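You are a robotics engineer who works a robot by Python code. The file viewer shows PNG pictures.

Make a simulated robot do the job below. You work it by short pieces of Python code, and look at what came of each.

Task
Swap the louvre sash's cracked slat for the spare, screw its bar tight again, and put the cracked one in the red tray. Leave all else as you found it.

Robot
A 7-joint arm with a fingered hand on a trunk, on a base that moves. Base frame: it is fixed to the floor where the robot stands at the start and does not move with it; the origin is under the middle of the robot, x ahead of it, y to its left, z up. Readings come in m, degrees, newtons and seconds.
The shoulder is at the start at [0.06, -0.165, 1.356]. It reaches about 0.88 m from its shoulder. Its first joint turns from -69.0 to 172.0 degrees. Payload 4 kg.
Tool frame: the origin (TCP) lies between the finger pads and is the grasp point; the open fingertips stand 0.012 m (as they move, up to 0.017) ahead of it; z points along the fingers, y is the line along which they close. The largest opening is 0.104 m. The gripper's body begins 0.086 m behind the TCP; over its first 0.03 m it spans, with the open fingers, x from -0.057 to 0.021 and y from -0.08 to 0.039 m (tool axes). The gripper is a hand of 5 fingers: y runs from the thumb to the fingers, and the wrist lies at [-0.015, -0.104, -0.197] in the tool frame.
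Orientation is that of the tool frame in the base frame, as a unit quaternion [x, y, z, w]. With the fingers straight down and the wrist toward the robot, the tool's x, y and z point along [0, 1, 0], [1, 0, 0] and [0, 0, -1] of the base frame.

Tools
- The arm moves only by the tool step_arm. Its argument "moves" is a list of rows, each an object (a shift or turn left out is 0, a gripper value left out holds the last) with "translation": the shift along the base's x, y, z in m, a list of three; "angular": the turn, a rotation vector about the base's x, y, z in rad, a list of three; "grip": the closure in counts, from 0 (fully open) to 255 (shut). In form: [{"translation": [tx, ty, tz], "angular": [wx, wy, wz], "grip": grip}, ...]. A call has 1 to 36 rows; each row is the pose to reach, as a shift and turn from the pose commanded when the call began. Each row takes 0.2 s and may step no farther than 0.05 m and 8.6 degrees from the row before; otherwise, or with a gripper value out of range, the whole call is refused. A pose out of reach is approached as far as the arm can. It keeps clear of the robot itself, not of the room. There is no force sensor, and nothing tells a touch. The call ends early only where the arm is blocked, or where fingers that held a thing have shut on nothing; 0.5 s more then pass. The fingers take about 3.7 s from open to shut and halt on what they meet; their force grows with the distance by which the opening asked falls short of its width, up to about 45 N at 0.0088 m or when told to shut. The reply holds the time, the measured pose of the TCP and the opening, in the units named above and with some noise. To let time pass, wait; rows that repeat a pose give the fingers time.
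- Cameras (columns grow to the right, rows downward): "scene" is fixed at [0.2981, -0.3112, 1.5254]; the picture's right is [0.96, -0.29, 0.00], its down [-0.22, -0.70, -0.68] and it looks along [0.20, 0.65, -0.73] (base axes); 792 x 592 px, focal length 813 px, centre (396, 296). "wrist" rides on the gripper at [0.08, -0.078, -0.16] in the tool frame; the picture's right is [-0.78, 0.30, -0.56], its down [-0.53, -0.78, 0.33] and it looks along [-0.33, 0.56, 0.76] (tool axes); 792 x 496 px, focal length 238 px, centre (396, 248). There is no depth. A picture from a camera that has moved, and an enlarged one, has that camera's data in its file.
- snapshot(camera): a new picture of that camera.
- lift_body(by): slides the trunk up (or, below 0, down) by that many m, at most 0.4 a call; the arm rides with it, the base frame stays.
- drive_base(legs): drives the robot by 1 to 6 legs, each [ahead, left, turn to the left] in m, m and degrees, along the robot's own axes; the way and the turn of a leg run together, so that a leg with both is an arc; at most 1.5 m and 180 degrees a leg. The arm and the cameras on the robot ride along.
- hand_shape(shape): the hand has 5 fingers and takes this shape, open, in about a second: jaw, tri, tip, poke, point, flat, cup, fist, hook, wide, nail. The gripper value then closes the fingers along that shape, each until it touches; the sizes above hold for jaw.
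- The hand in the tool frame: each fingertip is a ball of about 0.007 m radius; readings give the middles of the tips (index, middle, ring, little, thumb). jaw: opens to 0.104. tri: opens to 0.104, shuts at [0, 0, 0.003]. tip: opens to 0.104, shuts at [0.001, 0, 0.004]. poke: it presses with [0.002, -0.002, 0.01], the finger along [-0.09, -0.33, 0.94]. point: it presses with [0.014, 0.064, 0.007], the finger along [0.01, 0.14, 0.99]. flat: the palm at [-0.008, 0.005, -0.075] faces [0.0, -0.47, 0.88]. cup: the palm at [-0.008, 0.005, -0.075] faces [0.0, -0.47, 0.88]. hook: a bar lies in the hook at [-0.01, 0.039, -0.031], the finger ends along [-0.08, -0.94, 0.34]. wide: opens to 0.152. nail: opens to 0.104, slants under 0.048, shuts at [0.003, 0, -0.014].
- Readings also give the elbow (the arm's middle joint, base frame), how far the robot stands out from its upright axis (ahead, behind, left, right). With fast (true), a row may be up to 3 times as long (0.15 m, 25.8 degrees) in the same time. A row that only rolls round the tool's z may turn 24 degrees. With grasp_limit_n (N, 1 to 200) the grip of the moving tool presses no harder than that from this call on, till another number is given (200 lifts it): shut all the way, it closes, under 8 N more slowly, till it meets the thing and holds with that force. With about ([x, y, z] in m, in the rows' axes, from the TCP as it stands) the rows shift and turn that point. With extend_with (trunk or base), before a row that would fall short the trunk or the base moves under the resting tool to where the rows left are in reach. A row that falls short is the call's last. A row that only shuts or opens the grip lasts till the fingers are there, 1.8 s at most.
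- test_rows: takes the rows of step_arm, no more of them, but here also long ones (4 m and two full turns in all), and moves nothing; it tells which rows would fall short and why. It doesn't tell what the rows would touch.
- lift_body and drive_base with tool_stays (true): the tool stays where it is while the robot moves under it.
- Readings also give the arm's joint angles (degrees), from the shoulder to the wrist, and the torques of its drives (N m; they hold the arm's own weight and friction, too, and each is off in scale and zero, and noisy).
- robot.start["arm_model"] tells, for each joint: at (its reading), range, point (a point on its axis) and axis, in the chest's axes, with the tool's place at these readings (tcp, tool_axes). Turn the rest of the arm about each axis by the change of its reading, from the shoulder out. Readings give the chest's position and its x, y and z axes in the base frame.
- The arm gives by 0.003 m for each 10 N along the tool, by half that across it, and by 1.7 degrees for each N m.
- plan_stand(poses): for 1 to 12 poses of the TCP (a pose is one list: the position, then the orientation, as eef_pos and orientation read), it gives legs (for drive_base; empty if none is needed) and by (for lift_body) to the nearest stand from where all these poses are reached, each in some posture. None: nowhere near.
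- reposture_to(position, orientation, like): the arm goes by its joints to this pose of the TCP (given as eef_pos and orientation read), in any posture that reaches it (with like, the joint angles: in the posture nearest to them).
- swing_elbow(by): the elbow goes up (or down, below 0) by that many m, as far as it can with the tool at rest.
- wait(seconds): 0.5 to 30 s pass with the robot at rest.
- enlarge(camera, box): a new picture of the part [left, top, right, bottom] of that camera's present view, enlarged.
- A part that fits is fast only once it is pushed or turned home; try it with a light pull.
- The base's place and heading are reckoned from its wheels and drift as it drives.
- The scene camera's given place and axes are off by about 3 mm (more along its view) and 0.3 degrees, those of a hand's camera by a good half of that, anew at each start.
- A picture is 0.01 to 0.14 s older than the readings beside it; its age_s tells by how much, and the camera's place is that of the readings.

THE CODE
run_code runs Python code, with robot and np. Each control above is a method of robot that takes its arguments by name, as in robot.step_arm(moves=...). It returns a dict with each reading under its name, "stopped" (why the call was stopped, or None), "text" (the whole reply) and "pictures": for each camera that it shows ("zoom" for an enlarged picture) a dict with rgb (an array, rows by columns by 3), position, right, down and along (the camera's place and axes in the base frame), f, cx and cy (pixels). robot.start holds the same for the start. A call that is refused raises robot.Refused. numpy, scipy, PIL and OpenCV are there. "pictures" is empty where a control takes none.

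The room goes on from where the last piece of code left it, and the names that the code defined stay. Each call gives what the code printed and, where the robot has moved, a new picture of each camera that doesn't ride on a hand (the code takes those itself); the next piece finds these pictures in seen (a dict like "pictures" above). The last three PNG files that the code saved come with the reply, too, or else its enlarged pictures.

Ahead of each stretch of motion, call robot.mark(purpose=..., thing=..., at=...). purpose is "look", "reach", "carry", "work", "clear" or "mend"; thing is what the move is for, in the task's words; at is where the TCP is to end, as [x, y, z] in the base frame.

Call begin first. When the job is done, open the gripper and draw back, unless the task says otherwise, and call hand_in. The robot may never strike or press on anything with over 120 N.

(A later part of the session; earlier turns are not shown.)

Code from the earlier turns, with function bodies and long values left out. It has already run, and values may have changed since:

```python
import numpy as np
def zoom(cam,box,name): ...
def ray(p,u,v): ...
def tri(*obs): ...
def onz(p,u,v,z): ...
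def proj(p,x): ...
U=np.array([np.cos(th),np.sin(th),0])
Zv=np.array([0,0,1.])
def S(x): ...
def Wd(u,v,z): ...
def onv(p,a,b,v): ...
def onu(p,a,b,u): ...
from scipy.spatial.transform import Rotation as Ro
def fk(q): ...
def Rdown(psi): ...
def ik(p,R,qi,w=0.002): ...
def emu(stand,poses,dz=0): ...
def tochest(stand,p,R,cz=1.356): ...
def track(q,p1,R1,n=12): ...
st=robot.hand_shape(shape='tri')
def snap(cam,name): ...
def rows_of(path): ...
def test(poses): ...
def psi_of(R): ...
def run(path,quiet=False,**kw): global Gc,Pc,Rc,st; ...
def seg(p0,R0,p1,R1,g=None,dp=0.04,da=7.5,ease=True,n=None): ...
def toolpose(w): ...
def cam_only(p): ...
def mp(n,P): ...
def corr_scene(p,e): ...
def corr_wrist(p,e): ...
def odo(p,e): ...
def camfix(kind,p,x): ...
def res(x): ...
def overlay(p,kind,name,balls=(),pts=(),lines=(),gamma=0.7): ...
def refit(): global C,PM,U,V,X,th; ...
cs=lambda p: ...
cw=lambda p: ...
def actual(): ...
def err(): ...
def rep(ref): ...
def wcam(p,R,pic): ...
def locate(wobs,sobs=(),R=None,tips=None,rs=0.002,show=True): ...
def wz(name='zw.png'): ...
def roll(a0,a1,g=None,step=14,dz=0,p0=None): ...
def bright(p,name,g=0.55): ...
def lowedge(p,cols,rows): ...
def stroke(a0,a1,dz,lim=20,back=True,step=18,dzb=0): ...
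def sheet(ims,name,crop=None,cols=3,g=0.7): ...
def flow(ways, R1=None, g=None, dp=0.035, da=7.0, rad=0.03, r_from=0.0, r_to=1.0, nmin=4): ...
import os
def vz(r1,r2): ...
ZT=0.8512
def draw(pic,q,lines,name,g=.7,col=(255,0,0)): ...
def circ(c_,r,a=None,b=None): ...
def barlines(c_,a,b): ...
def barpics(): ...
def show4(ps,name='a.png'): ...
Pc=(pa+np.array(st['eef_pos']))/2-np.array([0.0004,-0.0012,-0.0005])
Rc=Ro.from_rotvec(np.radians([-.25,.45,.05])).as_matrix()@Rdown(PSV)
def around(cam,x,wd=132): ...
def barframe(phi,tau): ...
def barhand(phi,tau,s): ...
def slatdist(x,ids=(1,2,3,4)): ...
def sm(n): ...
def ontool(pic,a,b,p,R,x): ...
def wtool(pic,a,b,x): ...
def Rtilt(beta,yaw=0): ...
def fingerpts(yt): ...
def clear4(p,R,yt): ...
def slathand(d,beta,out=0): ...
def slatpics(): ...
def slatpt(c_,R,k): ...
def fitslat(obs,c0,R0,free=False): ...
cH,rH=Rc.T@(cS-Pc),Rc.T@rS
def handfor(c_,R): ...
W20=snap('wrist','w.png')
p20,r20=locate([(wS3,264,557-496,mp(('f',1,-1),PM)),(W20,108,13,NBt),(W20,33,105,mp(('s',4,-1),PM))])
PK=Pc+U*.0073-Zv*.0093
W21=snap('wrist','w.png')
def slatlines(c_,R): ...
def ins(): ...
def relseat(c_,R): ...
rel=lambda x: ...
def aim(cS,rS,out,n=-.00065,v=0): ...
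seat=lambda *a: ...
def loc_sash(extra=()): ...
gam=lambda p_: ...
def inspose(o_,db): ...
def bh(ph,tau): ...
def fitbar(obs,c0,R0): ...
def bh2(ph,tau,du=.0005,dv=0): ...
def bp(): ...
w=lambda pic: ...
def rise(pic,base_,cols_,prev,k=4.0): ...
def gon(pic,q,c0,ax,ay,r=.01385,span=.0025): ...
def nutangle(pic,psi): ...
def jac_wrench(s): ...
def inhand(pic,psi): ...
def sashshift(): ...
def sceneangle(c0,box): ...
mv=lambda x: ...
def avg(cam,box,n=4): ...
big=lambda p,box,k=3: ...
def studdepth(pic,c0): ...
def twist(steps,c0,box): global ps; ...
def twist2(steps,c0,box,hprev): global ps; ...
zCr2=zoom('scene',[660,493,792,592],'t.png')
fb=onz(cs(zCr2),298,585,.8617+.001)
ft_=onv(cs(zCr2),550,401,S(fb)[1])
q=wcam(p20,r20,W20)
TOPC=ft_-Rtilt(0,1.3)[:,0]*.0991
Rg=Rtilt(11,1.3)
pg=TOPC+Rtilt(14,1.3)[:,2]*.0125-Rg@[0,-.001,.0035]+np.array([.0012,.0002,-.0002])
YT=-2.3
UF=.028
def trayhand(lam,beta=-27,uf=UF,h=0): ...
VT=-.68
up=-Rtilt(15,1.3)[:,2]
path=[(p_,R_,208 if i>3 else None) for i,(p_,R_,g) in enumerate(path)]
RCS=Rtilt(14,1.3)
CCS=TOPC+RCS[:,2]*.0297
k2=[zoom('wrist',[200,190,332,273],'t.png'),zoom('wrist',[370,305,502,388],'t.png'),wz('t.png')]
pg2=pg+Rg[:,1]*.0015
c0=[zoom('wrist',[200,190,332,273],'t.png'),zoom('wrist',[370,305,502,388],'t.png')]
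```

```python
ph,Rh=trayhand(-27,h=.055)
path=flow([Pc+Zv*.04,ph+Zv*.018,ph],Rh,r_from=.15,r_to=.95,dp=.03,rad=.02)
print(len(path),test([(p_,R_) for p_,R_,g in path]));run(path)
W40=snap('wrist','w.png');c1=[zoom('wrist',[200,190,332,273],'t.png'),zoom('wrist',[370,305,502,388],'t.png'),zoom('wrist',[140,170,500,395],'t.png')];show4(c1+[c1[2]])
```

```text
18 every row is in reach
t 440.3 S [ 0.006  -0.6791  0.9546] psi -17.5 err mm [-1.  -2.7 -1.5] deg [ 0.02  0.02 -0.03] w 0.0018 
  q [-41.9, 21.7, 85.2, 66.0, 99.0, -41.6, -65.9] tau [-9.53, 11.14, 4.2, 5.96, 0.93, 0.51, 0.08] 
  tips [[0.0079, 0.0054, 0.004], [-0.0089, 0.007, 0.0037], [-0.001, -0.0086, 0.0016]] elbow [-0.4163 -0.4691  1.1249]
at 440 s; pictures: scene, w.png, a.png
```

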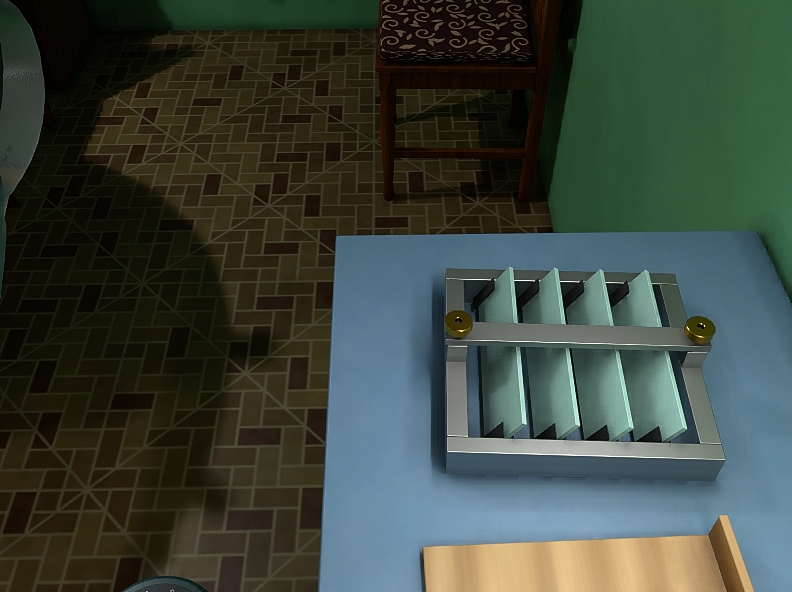

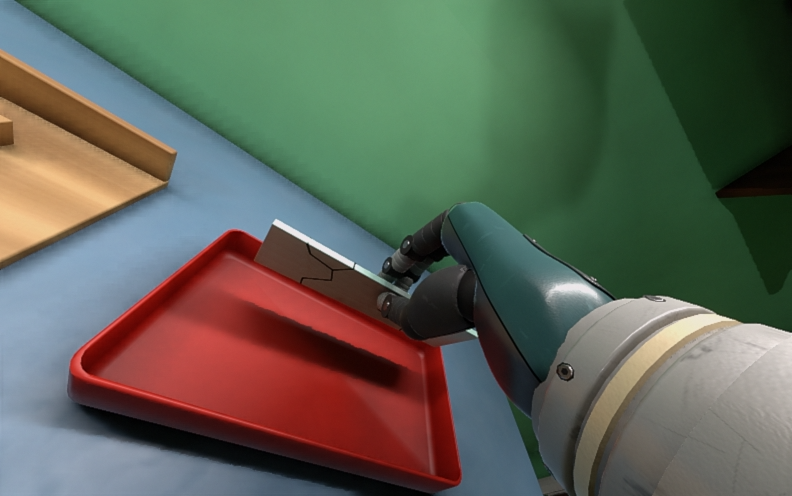

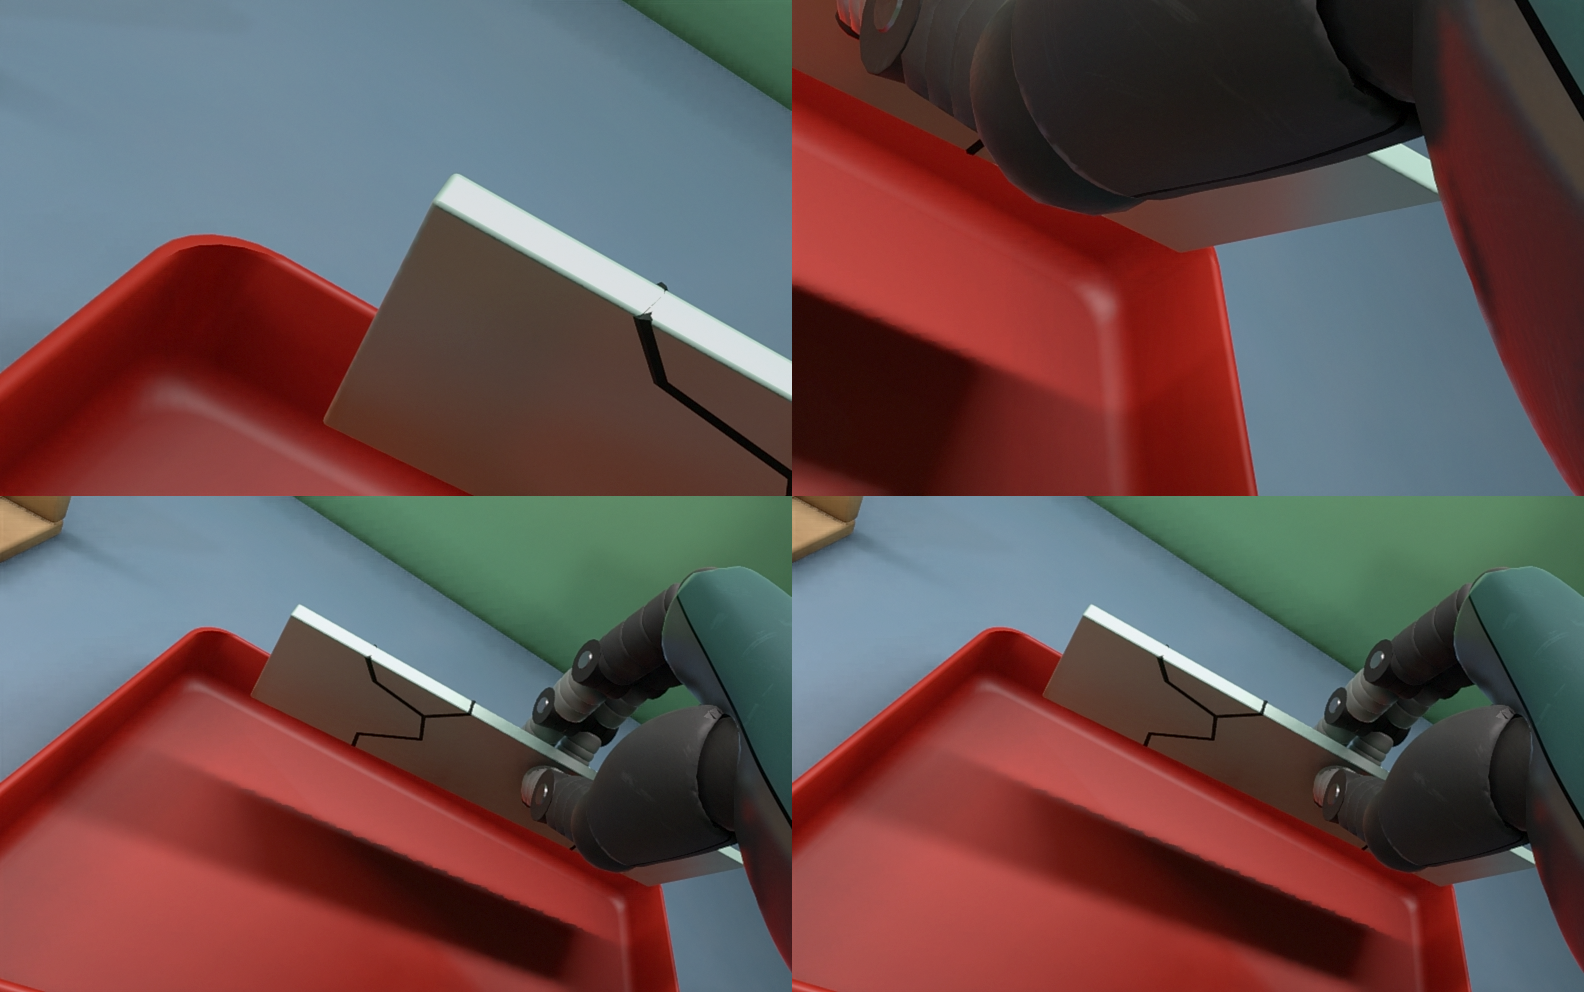

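```python
print(Pc,S(Pc)); print(st['text'])
cam=wcam(Pc,Rc,W40)
for a,b in [(233,229),(66,365),(463,485),(441,347)]:
    print(S(onz(cam,a,b,.884)))
for a,b in [(228,255),(422,353)]:
    print(S(onz(cam,a,b,ZT+.003)))
W41=snap('wrist','w41.png')
```

```text
[ 0.44093931 -0.52868694  0.95464982] [ 0.006  -0.6791  0.9546]
t: 440.3
eef_pos: [0.4399, -0.5314, 0.9531]
orientation: [0.784, 0.575, 0.138, 0.188]
gripper_width: 0.0018
shape: tri
fingertips: [[0.0079, 0.0054, 0.004], [-0.0089, 0.007, 0.0037], [-0.0253, -0.0043, -0.0657], [-0.0368, -0.0064, -0.0704], [-0.001, -0.0086, 0.0016]]
joint angles: [-41.9, 21.7, 85.2, 66.0, 99.0, -41.6, -65.9]
joint torques: [-9.53, 11.14, 4.2, 5.96, 0.93, 0.51, 0.08]
elbow: [0.0882, -0.2156, 1.1249]
joints allow a turn about the tool's z of: [20.0, -60.0]
trunk travel left (down, up): [-0.851, 0.059]
robot x, y, heading: [0.0396, 0.1185, 33.0]
stands out: [0.24, 0.24, 0.24, 0.799]
chest position: [0.0402, 0.1143, 1.3562]
chest axes: [[0.8359, 0.5488, 0.0014], [-0.5488, 0.8359, 0.0041], [0.001, -0.0042, 1.0]]
[ 0.0618 -0.5487  0.884 ]
[-0.0701 -0.5438  0.884 ]
[-0.0814 -0.8117  0.884 ]
[ 0.0485 -0.8184  0.884 ]
[ 0.0589 -0.5555  0.8542]
[ 0.053  -0.8131  0.8542]
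at 440 s; pictures: w41.png
```

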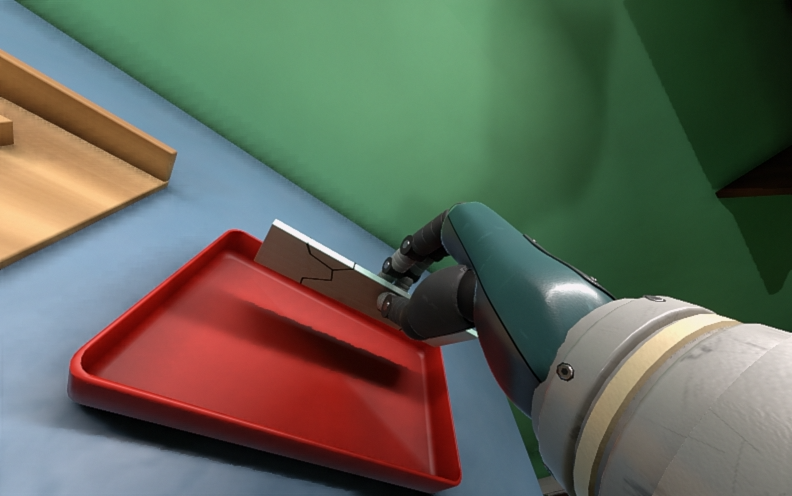

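```python
Pm=np.array(st['eef_pos']);Rm=Ro.from_quat(st['orientation']).as_matrix()
q0=wcam(Pc,Rc,c1[0]);q1=wcam(Pc,Rc,c1[1])
c0=Pc+Rc@cH;R0=Rc@rH
for k in [(1,-1,-1),(1,1,-1),(1,-1,1),(-1,-1,1),(-1,-1,-1)]:
    x=c0+R0@(np.array(k)*[.0991,.0025,.0297]);print(k,S(x),proj(q0,x).round(),proj(q1,x).round())
obs=[(q0,433,203,(1,-1,-1)),(q0,456,173,(1,1,-1)),(q0,323,422,(1,-1,1)),(q1,389,252,(-1,-1,1))]
cS,RS=fitslat(obs,c0,R0)
print(Rc.T@(cS-Pc),np.degrees(Ro.from_matrix(Rc.T@RS).as_rotvec()))
for k in [(1,-1,-1),(1,-1,1),(-1,-1,1),(-1,-1,-1)]:
    print(k,S(cS+RS@(np.array(k)*[.0991,.0025,.0297])))
_=draw(W41,wcam(Pc,Rc,W41),slatlines(cS,RS),'d.png')
print(S(Pm),np.degrees(Ro.from_matrix(Rc.T@Rm).as_rotvec()))
```

```text
(1, -1, -1) [ 0.0011 -0.5796  0.9551] [415. 216.] [-601. -471.]
(1, 1, -1) [ 0.0057 -0.5796  0.9571] [440. 184.] [-576. -504.]
(1, -1, 1) [ 0.0242 -0.5831  0.9005] [348. 423.] [-668. -265.]
(-1, -1, 1) [ 0.0194 -0.781   0.9111] [1431.  938.] [415. 251.]
(-1, -1, -1) [-0.0037 -0.7775  0.9657] [1696.  898.] [680. 210.]
res [-0.4  1.   0.4 -1.2  0.2  0.2 -0.1  0. ] size [ 0. -0.]
[-0.00062093 -0.00429962  0.02055281] [ 6.57804137  0.86376215 -3.07719544]
(1, -1, -1) [-0.0027 -0.5809  0.9606]
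(1, -1, 1) [ 0.018  -0.581   0.9049]
(-1, -1, 1) [ 0.021  -0.7791  0.9065]
(-1, -1, -1) [ 0.0002 -0.779   0.9621]
[ 0.0057 -0.682   0.9531] [ 0.02290906 -0.00458002  0.03223173]
at 440 s; pictures: d.png
```

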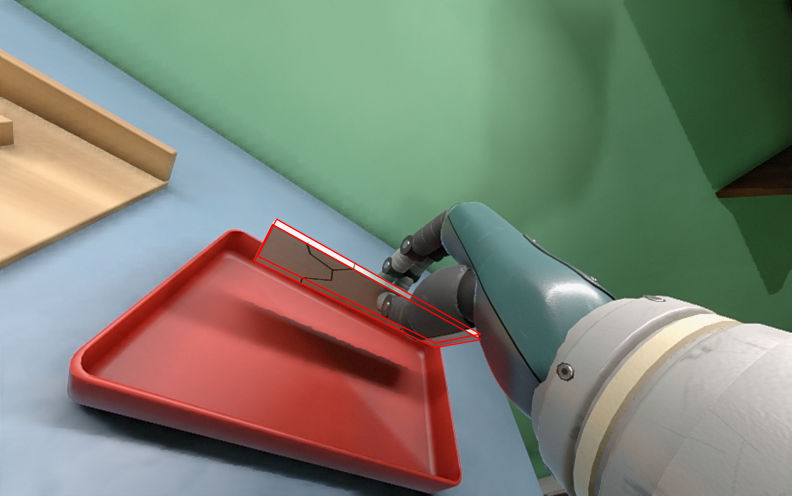

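```python
pE,RE=trayhand(-47,h=-.0005)
robot.mark(purpose='carry',thing='cracked slat into the red tray',at=[float(x) for x in Wd(-.035,VT,.873)])
ways=[trayhand(-20,h=.012)[0],trayhand(-22,h=0)[0]]+[trayhand(l,h=-.0005)[0] for l in(-30,-38,-47)]
path=flow(ways,RE,dp=.009,rad=.005)
print(len(path))
run(path)
W42=snap('wrist','w42.png')
z42=zoom('wrist',[220,180,520,400],'z42.png')
```

```text
12
t 442.9 S [-0.007  -0.6786  0.8893] psi -17.5 err mm [ 1.4 -2.4  1.7] deg [-0.17 -0.29 -0.15] w 0.0022 
  q [-34.8, 22.0, 87.0, 55.2, 102.3, -44.0, -80.7] tau [-8.03, 8.65, 1.06, 4.15, 0.16, -0.14, 0.0] 
  tips [[0.009, 0.0047, 0.0036], [-0.0099, 0.0051, 0.0028], [-0.0001, -0.0118, 0.0029]] elbow [-0.3952 -0.4496  1.1018]
at 443 s; pictures: scene, w42.png, z42.png
```

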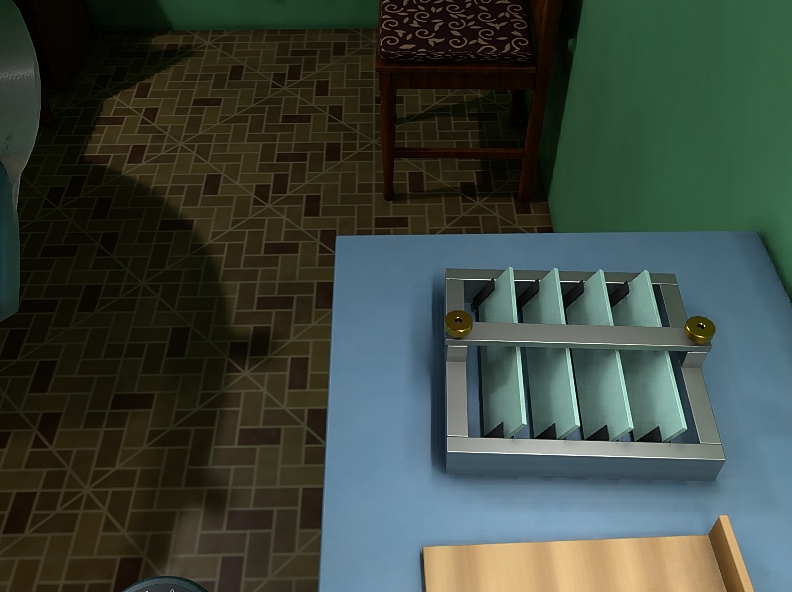

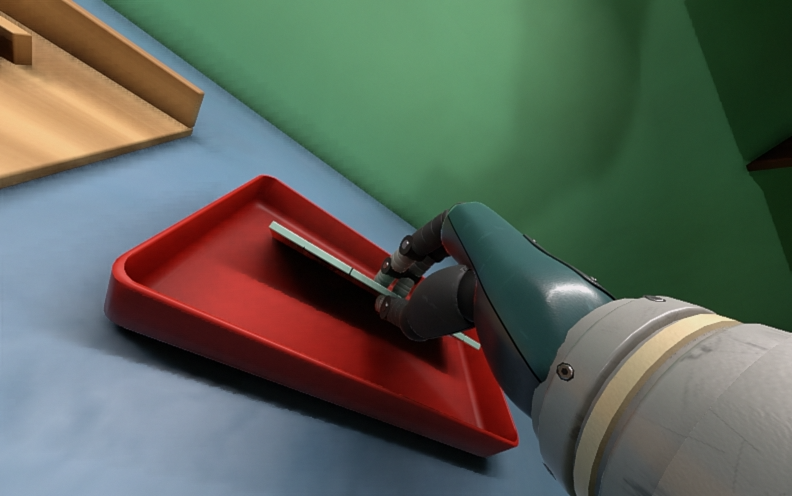

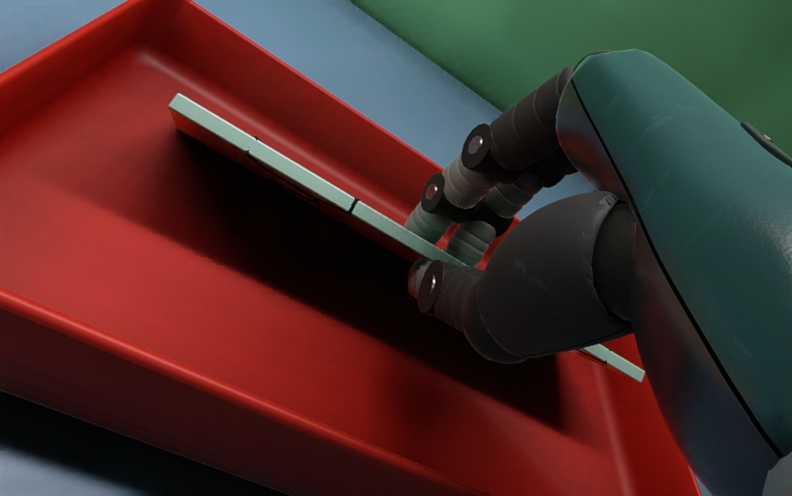

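```python
q=wcam(Pc,Rc,z42)
def ontool(q,a,b,x=0):
    o,d=ray(q,a,b);o=Rc.T@(o-Pc);d=Rc.T@d;return o+d*(x-o[0])/d[0]
for nm,a,b,xs in [('pin',430,285,(.007,)),('dist low',425,315,(0,)),('mid low',470,337,(0,.005)),('prox low',505,362,(0,.005,.01)),('prox low2',560,352,(0,.005,.01)),('base',630,333,(0,.01))]:
    for x in xs:
        t=ontool(q,a,b,x);print(nm,t.round(4),(S(Pc+Rc@t)-S(Pc)).round(4))
cam=wcam(Pc,Rc,W42)
for a,b in [(265,173),(108,263),(521,447)]:print(S(onz(cam,a,b,.884)))
cam0=wcam(*trayhand(-27,h=.055),W40)
obs=[(q,168,106,(1,-1,-1)),(q,178,94,(1,1,-1)),(q,177,129,(1,-1,1)),(q,641,382,(-1,-1,-1))]
cS2,RS2=fitslat(obs,Wd(.007,VT,.876),Rtilt(-45,0))
for k in [(1,-1,-1),(1,-1,1),(-1,-1,1),(-1,-1,-1)]:
    print(k,S(cS2+RS2@(np.array(k)*[.0991,.0025,.0297])))
```

```text
pin [ 0.007  -0.0192 -0.0132] [-0.0229  0.0079  0.0031]
dist low [ 0.     -0.0249 -0.003 ] [-0.0235  0.001  -0.0086]
mid low [ 0.     -0.0346 -0.0331] [-0.0459  0.0019  0.0138]
mid low [ 0.005  -0.0374 -0.0411] [-0.0518  0.0071  0.0196]
prox low [ 0.     -0.0423 -0.0514] [-0.061   0.0025  0.0266]
prox low [ 0.005  -0.0446 -0.0582] [-0.066   0.0077  0.0316]
prox low [ 0.01   -0.0469 -0.065 ] [-0.0709  0.0129  0.0366]
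prox low2 [ 0.     -0.0408 -0.0698] [-0.0681  0.0027  0.0437]
prox low2 [ 0.005  -0.0432 -0.0755] [-0.0726  0.0079  0.0476]
prox low2 [ 0.01   -0.0456 -0.0811] [-0.0771  0.0131  0.0516]
base [ 0.     -0.0381 -0.0883] [-0.074   0.003   0.0614]
base [ 0.01   -0.0432 -0.0973] [-0.0823  0.0133  0.0671]
[ 0.054  -0.5496  0.884 ]
[-0.0723 -0.544   0.884 ]
[-0.0856 -0.8056  0.884 ]
res [-0.2  0.8  0.2 -0.9  0.1  0.1 -0.  -0. ] size [ 0. -0.]
(1, -1, -1) [-0.0135 -0.5795  0.8899]
(1, -1, 1) [ 0.0295 -0.5817  0.8489]
(-1, -1, 1) [ 0.0214 -0.7797  0.8514]
(-1, -1, -1) [-0.0216 -0.7775  0.8923]
at 443 s; pictures: none, as the robot has not moved
```

```python
RE=Rtilt(-14,YT)
pE=Wd(-.024,VT,.872)
print(test([(pE,RE),(Wd(-.015,VT,.93),RE),(Wd(-.07,VT+.02,1.02),Rtilt(-20,YT))]))
robot.mark(purpose='carry',thing='cracked slat into the red tray',at=[float(x) for x in pE])
path=[(Pc,Rc,185)]+flow([Wd(-.013,VT,.875),pE],RE,g=185,dp=.005,rad=.005)
print(len(path))
r=robot.test_rows(moves=rows_of(path));print(r['text'][:400])
```

```text
every row is in reach
11
every row is in reach
fingertips at the last pose, as now bent (base frame): [[0.42, -0.517, 0.869], [0.414, -0.535, 0.87], [0.385, -0.541, 0.935], [0.379, -0.552, 0.938], [0.402, -0.52, 0.866]]
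at 443 s; pictures: scene
```

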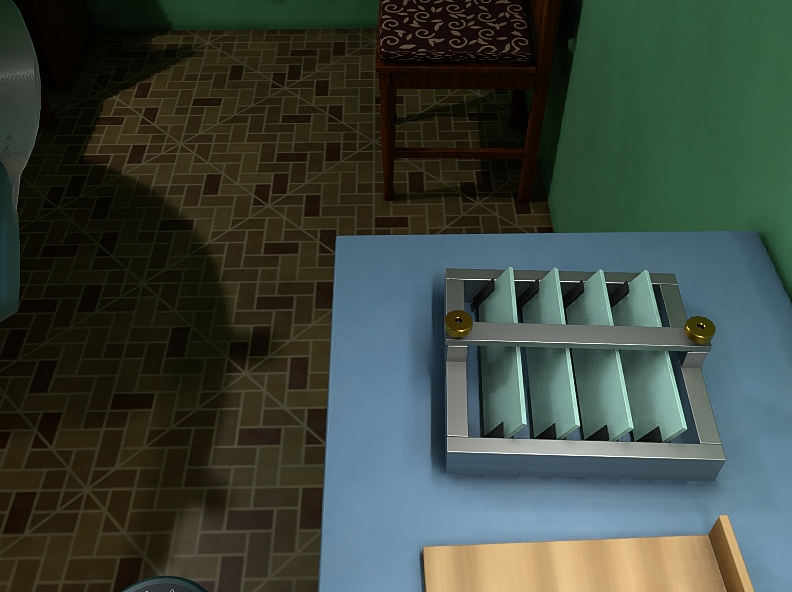

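```python
run(path)
W43=snap('wrist','w43.png')
z43=zoom('wrist',[200,180,520,400],'z43.png')
```

```text
t 446.7 S [-0.024 -0.68   0.872] psi -17.5 err mm [ 0.1 -1.6 -0.7] deg [-0.06 -0.05 -0.17] w 0.0293 
  q [-41.6, 24.1, 78.8, 56.9, 92.9, -42.2, -64.0] tau [-10.2, 9.88, 3.4, 5.09, 0.6, 0.45, 0.06] 
  tips [[0.0077, 0.021, 0.0044], [-0.0086, 0.0204, 0.0038], [0.0, -0.0224, 0.0027]] elbow [-0.4018 -0.4743  1.1284]
at 447 s; pictures: scene, w43.png, z43.png
```

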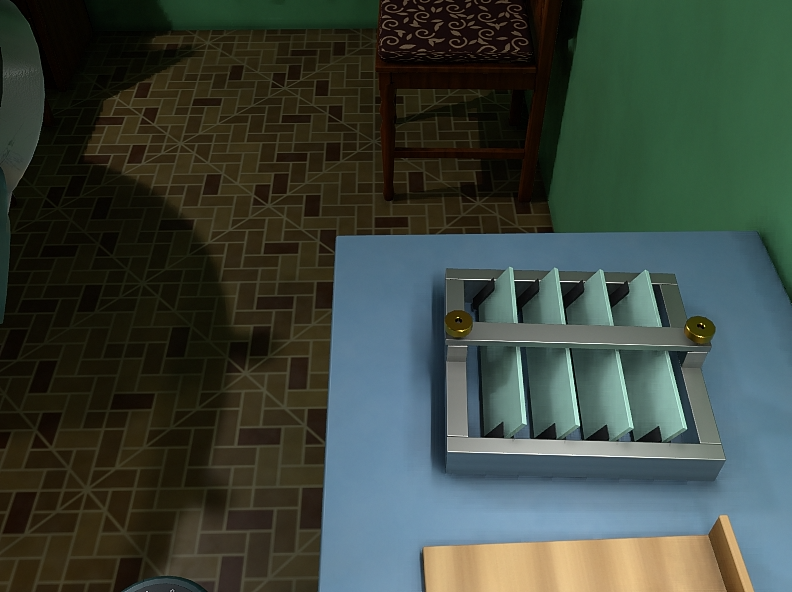

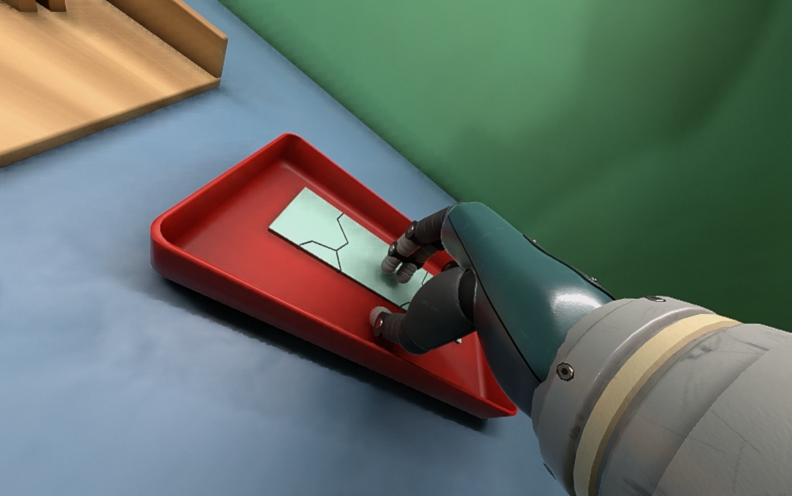

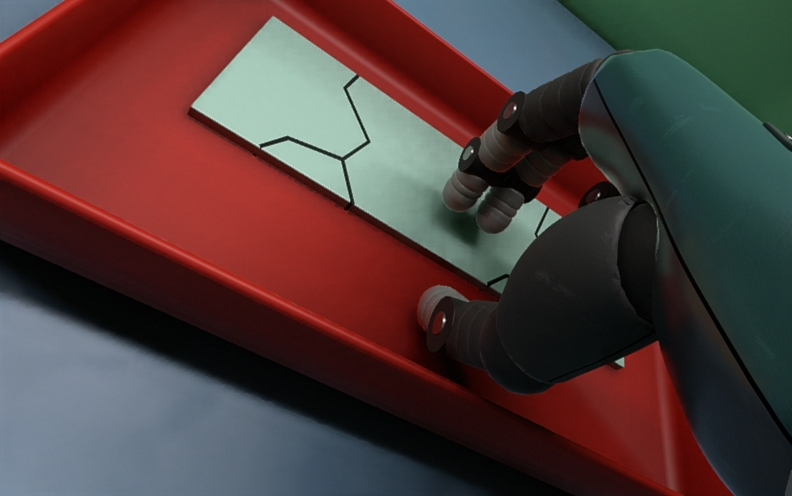

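```python
pE=Wd(-.075,VT+.01,1.03);RE=Rtilt(-20,YT)
path=flow([Wd(-.02,VT,.94),pE],RE,dp=.025,rad=.04)
path=[(p,R,185 if p[2]<.90 else 0) for p,R,g in path]
txt=robot.test_rows(moves=rows_of(path))['text'].split('\n')[0];print(len(path),txt)
if txt.startswith('every'):
    robot.mark(purpose='clear',thing='cracked slat in the red tray',at=[float(x) for x in pE])
    run(path)
    W44=snap('wrist','w44.png')
    z44=zoom('scene',[420,240,750,490],'z44.png')
    z45=zoom('wrist',[150,200,500,440],'z45.png')
```

```text
11 every row is in reach
t 449.1 S [-0.075 -0.67   1.03 ] psi -17.5 err mm [-0.8 -1.9 -2. ] deg [-0.07 -0.17  0.35] w 0.1011 
  q [-51.5, 11.8, 92.4, 86.7, 88.7, -51.4, -45.7] tau [-11.74, 6.72, 4.73, 4.82, 0.63, 0.69, 0.06] 
  tips [[0.0076, 0.0574, 0.004], [-0.0078, 0.0586, 0.0036], [-0.0002, -0.0608, 0.0021]] elbow [-0.492  -0.4745  1.1518]
at 449 s; pictures: scene, w44.png, z44.png, z45.png
```

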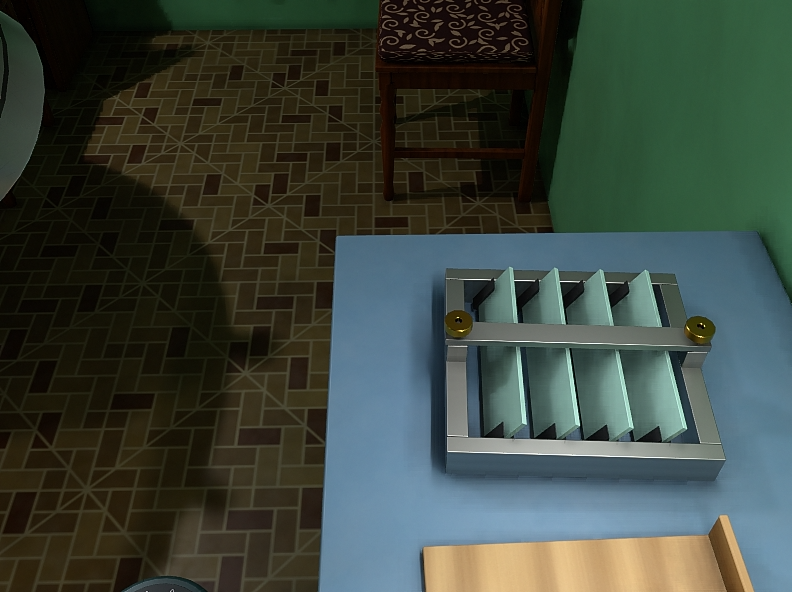

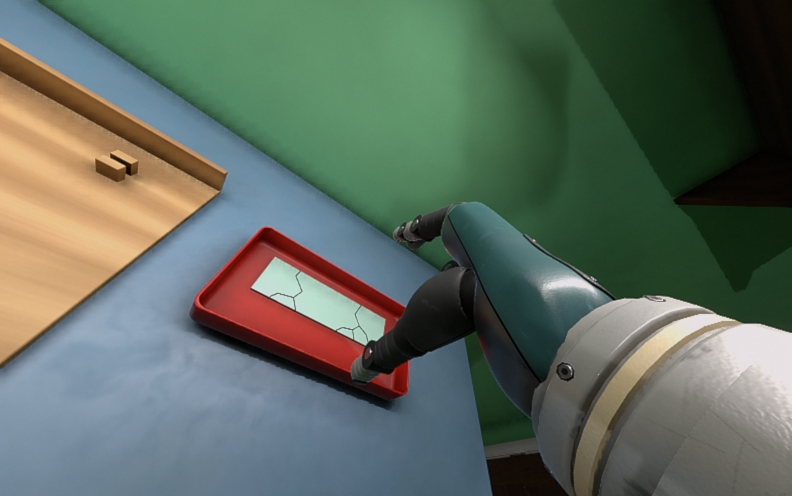

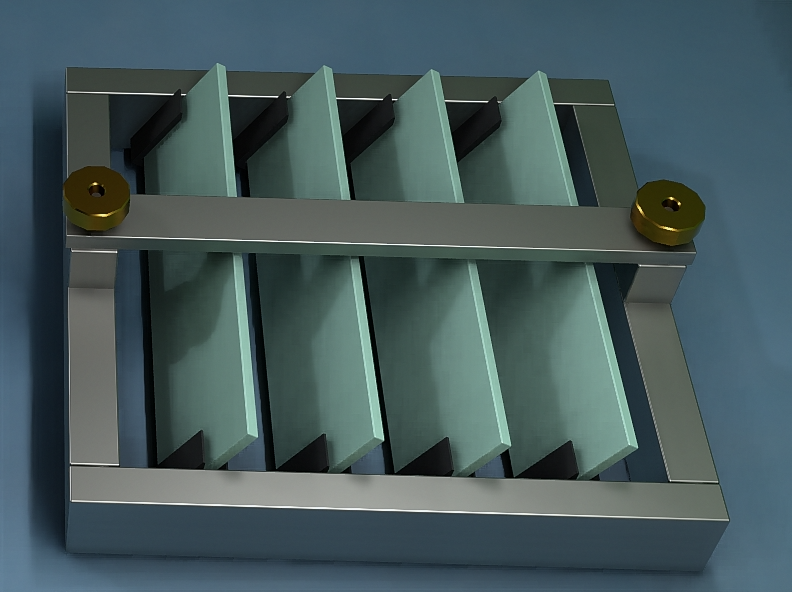

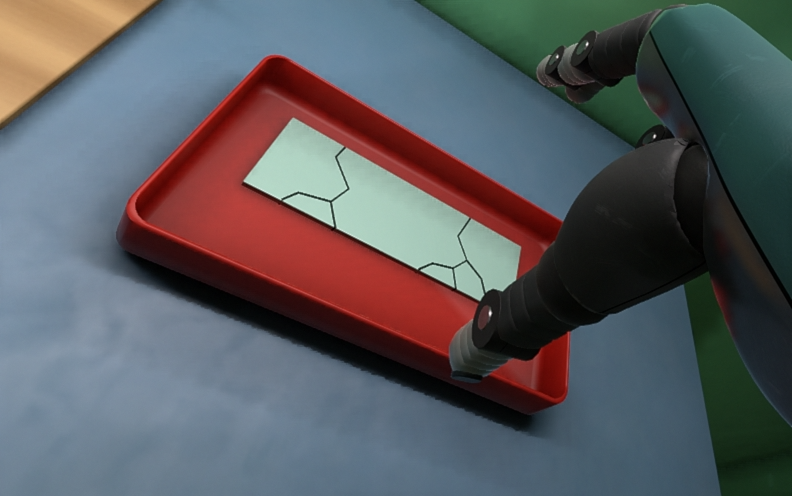

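Request:
hand_in()

```text
Handed in.
```

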